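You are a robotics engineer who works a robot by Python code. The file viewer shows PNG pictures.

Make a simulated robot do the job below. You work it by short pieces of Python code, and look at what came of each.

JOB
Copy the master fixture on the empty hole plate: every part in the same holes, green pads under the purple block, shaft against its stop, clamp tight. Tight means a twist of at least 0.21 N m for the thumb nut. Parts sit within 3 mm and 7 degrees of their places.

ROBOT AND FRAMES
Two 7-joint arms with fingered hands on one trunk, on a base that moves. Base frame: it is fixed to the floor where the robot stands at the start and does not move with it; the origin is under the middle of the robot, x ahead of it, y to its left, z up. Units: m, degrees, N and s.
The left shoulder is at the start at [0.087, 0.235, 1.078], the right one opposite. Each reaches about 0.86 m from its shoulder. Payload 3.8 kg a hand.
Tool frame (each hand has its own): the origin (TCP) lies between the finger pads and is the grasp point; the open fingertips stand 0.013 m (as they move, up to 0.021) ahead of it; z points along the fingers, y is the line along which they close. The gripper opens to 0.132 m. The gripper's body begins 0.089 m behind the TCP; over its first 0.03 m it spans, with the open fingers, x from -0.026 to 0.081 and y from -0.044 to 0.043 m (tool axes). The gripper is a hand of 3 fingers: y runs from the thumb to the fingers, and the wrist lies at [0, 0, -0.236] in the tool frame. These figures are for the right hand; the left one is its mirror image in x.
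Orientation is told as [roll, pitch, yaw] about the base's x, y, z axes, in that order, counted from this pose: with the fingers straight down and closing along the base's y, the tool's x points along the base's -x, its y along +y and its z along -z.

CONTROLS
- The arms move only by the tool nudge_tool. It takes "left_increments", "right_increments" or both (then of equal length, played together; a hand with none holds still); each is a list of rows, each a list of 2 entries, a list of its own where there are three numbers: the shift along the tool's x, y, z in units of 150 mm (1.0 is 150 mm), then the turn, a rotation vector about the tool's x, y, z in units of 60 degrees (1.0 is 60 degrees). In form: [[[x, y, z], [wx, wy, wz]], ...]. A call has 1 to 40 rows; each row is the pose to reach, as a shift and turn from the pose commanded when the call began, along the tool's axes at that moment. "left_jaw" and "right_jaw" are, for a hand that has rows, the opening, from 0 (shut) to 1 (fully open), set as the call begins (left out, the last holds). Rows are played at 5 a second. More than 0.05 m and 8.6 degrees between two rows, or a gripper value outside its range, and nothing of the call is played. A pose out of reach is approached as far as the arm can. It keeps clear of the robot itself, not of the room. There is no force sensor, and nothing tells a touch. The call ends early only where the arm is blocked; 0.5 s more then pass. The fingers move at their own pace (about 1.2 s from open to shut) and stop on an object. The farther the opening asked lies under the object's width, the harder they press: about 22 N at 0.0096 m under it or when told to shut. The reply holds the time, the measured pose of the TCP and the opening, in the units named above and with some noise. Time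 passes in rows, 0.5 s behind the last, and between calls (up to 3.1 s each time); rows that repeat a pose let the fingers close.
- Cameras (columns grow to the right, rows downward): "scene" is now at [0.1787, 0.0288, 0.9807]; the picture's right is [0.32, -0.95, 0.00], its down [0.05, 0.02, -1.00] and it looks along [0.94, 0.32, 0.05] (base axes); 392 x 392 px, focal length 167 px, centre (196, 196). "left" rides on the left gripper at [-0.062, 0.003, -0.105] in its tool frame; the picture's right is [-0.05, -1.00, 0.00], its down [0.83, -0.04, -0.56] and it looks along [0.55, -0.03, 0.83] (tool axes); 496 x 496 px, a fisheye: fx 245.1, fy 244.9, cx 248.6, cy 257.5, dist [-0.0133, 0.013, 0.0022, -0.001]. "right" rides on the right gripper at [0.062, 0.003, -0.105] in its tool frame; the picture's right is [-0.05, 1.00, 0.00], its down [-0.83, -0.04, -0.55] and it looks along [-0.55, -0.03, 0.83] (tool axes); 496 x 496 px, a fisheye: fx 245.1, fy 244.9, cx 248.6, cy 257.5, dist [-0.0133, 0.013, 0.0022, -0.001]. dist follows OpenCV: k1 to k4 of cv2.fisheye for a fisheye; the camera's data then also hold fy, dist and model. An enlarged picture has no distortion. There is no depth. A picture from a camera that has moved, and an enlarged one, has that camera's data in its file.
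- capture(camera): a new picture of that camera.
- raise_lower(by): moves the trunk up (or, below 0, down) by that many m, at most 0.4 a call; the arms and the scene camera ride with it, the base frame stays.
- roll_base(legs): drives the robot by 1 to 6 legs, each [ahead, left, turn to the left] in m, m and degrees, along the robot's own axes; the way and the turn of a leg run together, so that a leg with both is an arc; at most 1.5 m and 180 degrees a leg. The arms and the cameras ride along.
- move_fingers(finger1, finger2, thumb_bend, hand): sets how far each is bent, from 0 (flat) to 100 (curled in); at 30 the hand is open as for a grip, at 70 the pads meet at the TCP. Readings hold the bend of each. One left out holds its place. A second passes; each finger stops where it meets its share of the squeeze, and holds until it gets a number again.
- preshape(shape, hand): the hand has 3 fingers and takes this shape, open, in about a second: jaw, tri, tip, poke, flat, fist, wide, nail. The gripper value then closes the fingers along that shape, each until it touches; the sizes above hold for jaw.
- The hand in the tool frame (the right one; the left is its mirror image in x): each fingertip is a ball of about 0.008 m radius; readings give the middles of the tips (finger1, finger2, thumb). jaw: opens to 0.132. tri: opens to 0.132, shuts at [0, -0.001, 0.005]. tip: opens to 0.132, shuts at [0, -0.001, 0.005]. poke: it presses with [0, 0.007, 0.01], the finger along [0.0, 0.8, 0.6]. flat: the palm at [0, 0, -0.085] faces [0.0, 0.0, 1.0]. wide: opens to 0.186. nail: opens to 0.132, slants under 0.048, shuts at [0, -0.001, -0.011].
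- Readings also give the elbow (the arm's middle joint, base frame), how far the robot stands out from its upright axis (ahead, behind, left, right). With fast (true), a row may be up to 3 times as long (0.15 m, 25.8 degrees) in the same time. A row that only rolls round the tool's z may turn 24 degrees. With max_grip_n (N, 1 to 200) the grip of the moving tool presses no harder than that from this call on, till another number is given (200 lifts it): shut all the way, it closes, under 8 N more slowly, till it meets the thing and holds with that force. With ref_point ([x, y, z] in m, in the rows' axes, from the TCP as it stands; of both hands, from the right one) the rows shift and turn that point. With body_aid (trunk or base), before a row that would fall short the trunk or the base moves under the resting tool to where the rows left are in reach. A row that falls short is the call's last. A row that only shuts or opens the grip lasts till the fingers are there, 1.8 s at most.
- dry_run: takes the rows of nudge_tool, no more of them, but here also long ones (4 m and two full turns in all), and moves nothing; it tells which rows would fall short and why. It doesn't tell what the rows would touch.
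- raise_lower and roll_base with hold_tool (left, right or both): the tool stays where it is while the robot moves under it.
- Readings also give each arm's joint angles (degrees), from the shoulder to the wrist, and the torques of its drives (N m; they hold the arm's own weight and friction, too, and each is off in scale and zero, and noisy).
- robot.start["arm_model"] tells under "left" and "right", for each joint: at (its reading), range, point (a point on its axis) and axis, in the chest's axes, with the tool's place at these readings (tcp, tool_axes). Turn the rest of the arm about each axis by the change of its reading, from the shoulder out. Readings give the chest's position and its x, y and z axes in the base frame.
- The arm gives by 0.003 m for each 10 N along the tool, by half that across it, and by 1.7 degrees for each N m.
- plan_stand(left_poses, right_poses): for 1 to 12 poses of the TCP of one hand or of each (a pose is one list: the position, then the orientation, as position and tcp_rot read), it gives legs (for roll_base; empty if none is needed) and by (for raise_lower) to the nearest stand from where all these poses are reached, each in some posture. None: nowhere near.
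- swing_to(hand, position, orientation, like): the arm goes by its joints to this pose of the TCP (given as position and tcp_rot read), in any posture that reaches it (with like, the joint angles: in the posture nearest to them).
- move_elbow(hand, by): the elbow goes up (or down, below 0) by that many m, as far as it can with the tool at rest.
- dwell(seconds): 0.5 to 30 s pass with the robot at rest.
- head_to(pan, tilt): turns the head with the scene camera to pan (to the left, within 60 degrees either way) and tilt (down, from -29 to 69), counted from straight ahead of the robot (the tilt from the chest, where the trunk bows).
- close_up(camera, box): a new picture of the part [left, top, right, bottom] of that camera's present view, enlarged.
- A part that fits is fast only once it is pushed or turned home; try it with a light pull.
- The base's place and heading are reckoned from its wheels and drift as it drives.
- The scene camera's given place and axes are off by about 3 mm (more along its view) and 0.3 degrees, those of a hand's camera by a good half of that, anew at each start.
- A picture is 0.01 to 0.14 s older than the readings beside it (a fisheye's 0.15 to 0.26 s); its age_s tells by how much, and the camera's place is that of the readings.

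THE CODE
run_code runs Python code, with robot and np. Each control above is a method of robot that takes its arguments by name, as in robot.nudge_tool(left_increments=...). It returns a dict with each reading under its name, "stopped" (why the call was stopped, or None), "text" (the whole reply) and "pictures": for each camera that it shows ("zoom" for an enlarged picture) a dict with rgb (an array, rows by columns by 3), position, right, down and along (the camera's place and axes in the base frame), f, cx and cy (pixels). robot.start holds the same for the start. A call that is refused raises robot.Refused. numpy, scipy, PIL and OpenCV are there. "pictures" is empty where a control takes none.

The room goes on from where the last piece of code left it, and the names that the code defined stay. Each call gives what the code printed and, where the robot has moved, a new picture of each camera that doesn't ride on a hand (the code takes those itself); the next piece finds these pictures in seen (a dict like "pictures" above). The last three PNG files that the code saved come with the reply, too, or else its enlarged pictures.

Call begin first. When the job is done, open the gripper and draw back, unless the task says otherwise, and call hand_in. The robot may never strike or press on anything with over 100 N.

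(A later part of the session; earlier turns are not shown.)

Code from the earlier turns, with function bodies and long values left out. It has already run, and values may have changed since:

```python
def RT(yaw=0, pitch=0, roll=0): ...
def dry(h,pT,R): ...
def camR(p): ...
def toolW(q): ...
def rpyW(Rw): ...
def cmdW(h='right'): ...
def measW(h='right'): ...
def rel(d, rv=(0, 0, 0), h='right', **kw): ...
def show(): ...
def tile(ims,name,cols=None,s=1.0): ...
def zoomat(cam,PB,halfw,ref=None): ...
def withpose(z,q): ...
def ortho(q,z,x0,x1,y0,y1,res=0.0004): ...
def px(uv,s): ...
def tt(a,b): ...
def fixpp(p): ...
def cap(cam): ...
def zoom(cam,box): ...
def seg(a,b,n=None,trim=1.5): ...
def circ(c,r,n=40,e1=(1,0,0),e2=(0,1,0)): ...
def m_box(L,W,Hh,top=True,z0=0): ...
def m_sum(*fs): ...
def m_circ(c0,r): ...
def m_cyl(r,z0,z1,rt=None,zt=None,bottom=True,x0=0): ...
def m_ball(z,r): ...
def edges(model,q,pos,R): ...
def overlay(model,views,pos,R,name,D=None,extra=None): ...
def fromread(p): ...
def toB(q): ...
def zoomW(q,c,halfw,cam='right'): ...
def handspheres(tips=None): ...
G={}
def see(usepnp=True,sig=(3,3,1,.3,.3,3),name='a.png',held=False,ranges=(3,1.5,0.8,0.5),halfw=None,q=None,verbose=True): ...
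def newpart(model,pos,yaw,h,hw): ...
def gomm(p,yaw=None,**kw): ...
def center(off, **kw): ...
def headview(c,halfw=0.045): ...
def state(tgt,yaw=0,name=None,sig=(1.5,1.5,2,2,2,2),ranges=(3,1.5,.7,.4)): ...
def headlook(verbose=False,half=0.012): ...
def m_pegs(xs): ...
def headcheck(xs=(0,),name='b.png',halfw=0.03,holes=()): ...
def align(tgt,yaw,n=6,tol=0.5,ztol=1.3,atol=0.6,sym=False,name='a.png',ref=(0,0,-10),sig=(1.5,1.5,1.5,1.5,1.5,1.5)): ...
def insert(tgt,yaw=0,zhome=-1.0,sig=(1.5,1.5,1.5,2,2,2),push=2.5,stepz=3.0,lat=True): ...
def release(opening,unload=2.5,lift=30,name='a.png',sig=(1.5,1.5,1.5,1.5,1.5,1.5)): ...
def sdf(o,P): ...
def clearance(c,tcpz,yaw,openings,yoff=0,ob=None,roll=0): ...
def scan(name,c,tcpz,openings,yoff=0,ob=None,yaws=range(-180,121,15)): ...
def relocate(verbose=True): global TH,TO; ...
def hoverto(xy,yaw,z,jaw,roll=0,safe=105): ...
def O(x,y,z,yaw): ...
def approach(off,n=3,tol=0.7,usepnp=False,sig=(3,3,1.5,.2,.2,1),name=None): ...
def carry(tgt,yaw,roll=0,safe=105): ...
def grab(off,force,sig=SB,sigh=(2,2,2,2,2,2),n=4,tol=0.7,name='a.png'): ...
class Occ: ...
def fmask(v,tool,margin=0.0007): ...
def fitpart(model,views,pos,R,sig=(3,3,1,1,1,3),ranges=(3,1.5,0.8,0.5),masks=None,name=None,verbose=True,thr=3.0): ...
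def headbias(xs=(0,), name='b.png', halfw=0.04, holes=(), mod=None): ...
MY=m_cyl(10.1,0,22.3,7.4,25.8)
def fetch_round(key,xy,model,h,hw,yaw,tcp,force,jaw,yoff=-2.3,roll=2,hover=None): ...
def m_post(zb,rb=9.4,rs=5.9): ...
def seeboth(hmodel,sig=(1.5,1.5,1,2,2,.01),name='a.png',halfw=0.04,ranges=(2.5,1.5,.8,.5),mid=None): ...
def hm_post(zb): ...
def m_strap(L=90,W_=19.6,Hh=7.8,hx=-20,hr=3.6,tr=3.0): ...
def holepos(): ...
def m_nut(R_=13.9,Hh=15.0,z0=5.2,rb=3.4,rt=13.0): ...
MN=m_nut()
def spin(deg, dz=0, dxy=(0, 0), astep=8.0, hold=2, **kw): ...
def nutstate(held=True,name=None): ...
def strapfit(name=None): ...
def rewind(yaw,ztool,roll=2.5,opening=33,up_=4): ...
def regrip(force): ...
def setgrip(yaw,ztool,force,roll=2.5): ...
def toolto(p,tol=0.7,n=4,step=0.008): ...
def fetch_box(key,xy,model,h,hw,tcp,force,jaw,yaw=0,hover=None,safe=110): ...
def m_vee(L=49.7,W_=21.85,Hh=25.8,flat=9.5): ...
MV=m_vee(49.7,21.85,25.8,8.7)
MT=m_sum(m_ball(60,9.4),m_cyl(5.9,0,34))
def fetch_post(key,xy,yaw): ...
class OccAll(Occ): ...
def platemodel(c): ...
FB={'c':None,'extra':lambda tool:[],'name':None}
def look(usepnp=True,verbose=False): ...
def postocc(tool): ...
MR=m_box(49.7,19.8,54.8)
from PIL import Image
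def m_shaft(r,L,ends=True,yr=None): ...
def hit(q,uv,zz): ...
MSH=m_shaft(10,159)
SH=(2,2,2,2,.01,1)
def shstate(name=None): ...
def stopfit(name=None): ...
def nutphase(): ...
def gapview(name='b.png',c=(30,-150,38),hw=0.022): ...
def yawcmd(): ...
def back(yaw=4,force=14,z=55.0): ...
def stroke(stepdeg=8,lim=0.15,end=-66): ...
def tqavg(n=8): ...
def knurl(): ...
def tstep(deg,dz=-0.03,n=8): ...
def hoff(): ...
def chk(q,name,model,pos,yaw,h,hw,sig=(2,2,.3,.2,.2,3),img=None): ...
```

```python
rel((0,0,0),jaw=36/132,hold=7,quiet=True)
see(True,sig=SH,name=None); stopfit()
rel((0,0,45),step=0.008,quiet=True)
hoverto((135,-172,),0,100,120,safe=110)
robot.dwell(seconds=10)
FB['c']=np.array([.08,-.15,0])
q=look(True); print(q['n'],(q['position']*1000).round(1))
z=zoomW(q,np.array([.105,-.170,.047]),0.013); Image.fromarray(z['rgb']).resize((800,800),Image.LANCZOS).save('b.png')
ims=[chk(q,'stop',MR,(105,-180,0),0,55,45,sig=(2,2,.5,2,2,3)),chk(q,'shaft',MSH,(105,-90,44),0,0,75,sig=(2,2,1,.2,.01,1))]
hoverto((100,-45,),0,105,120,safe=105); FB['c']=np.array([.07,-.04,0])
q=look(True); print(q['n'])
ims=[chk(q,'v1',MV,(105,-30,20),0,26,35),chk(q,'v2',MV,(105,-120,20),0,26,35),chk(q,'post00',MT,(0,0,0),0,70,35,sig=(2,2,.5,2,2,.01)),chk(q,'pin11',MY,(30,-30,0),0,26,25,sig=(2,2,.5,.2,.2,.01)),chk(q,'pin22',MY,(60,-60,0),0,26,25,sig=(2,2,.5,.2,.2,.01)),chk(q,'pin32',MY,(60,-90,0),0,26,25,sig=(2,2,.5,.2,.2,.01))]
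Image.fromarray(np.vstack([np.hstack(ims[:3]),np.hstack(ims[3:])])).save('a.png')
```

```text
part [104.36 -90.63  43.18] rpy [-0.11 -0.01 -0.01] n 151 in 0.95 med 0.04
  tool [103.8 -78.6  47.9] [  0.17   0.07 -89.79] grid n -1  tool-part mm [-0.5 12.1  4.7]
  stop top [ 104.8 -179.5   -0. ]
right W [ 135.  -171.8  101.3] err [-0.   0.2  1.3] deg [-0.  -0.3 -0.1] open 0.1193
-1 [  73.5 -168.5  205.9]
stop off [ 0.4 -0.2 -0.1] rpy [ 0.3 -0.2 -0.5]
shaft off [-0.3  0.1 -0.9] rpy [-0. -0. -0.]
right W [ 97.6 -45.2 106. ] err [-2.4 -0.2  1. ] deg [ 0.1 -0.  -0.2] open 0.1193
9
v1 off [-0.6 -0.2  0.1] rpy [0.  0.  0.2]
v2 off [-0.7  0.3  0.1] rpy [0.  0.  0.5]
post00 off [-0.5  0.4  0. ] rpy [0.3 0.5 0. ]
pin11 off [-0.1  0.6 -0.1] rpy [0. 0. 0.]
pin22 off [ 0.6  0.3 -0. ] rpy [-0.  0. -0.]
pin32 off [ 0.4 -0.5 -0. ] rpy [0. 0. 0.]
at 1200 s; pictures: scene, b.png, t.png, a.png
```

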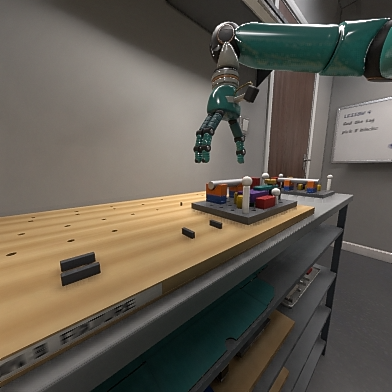

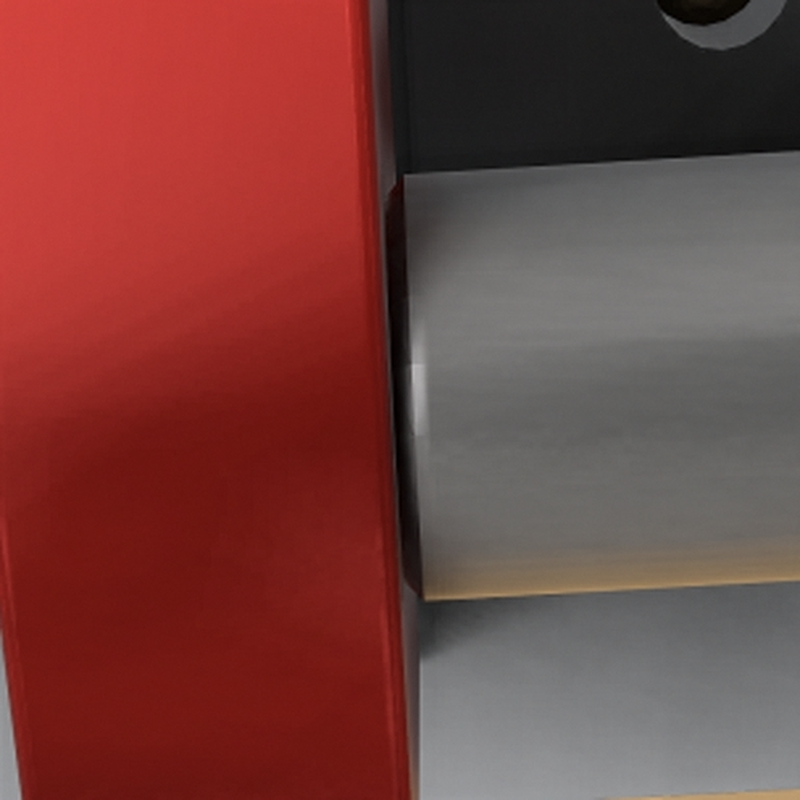

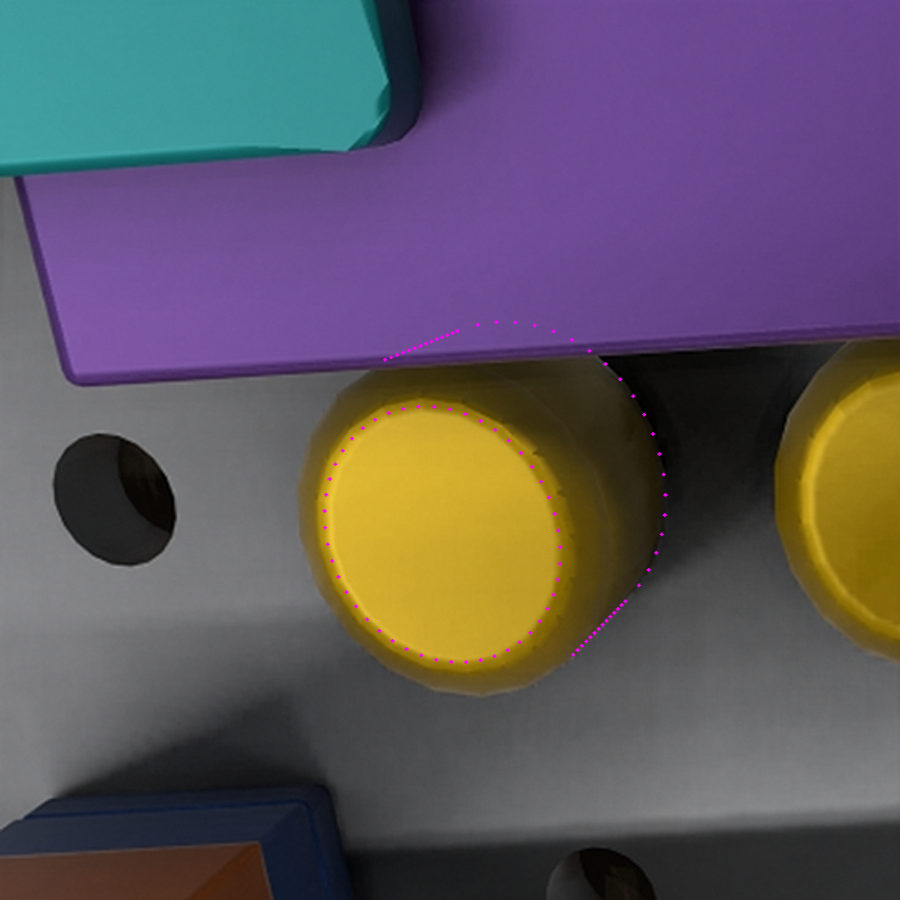

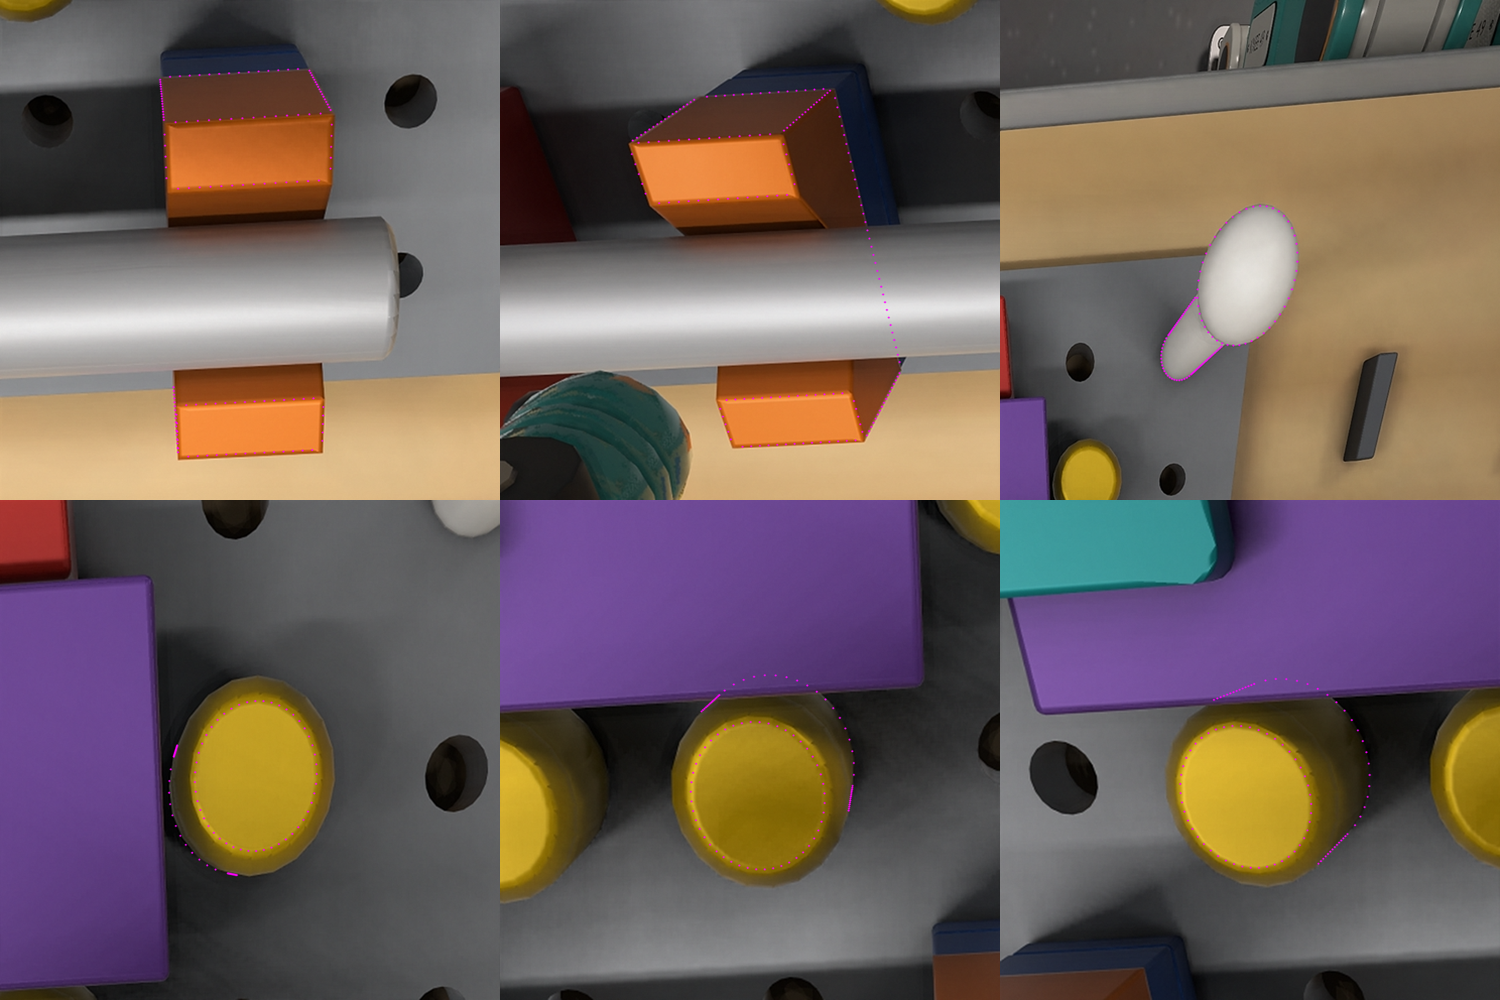

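```python
hoverto((31.5,-151.5),-52,82,42,safe=115)
FB['c']=np.array([.06,-.14,0])
newpart(MN,[30.4,-150.2,40],0,16,28)
nutstate(held=False); nutstate(held=False); k0=knurl(); print('knurl world',(k0[0]+rpyW(G['tool'][1])[2])%15,'(7.3 right after tightening)')
rel((0,0,60),step=0.02,quiet=True)
print(dry('right',np.array([-.03,-.16,.2]),RT(-52)))
gomm((-30,-160,200),-52,jaw=1.0,step=0.03)
zz=headview((60,-90,25),0.11); Image.fromarray(zz['rgb']).resize((1000,1000),Image.LANCZOS).save('b.png')
```

```text
right W [  32.1 -152.8   81.2] err [ 0.6 -1.3 -0.8] deg [-0.2 -0.   0.1] open 0.041
  nut [ 0.15 -0.23  0.25] tool-nut [ 0.8 -1.7 42.6] tool-cmd [-0.4 -0.3  0.9] yaw -51.8 lag 0.24 q7 -21.3 tq7 0.01 open 0.041 grid 8
  nut [ 0.12 -0.19  0.37] tool-nut [ 0.8 -1.8 42.5] tool-cmd [-0.4 -0.3  0.9] yaw -51.8 lag 0.24 q7 -21.3 tq7 0.01 open 0.041 grid 8
knurl world 7.259282676865986 (7.3 right after tightening)
every row is in reach
right fingertips at the last pose, as now bent (base frame): [[0.628, -0.098, 1.071], [0.648, -0.112, 1.071], [0.604, -0.153, 1.073]]
right W [ -29.2 -162.7  202.3] err [ 0.8 -2.7  2.3] deg [-0.2 -0.   0.1] open 0.1316
at 1205 s; pictures: scene, b.png
```

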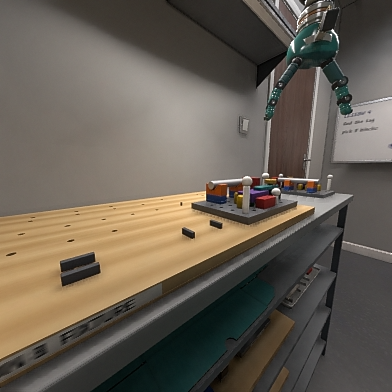

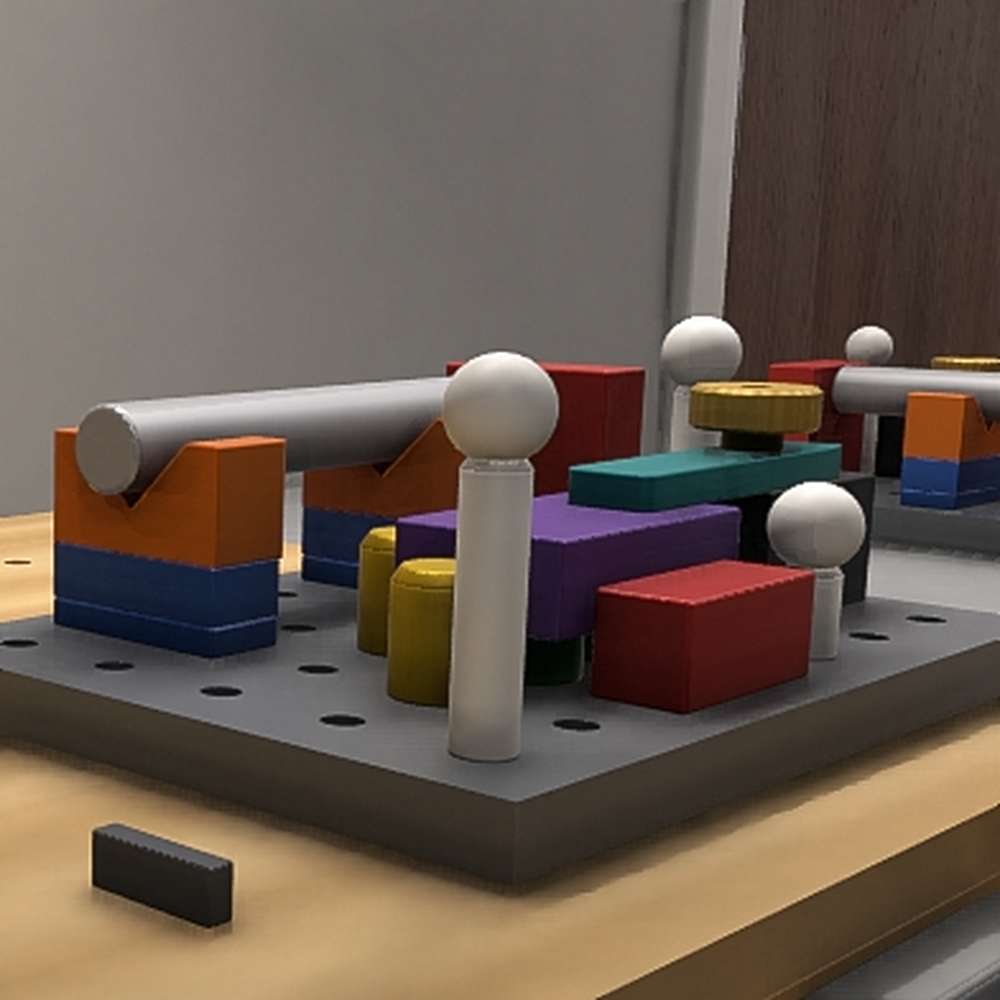

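Request:
hand_in()

```text
Handed in.
```

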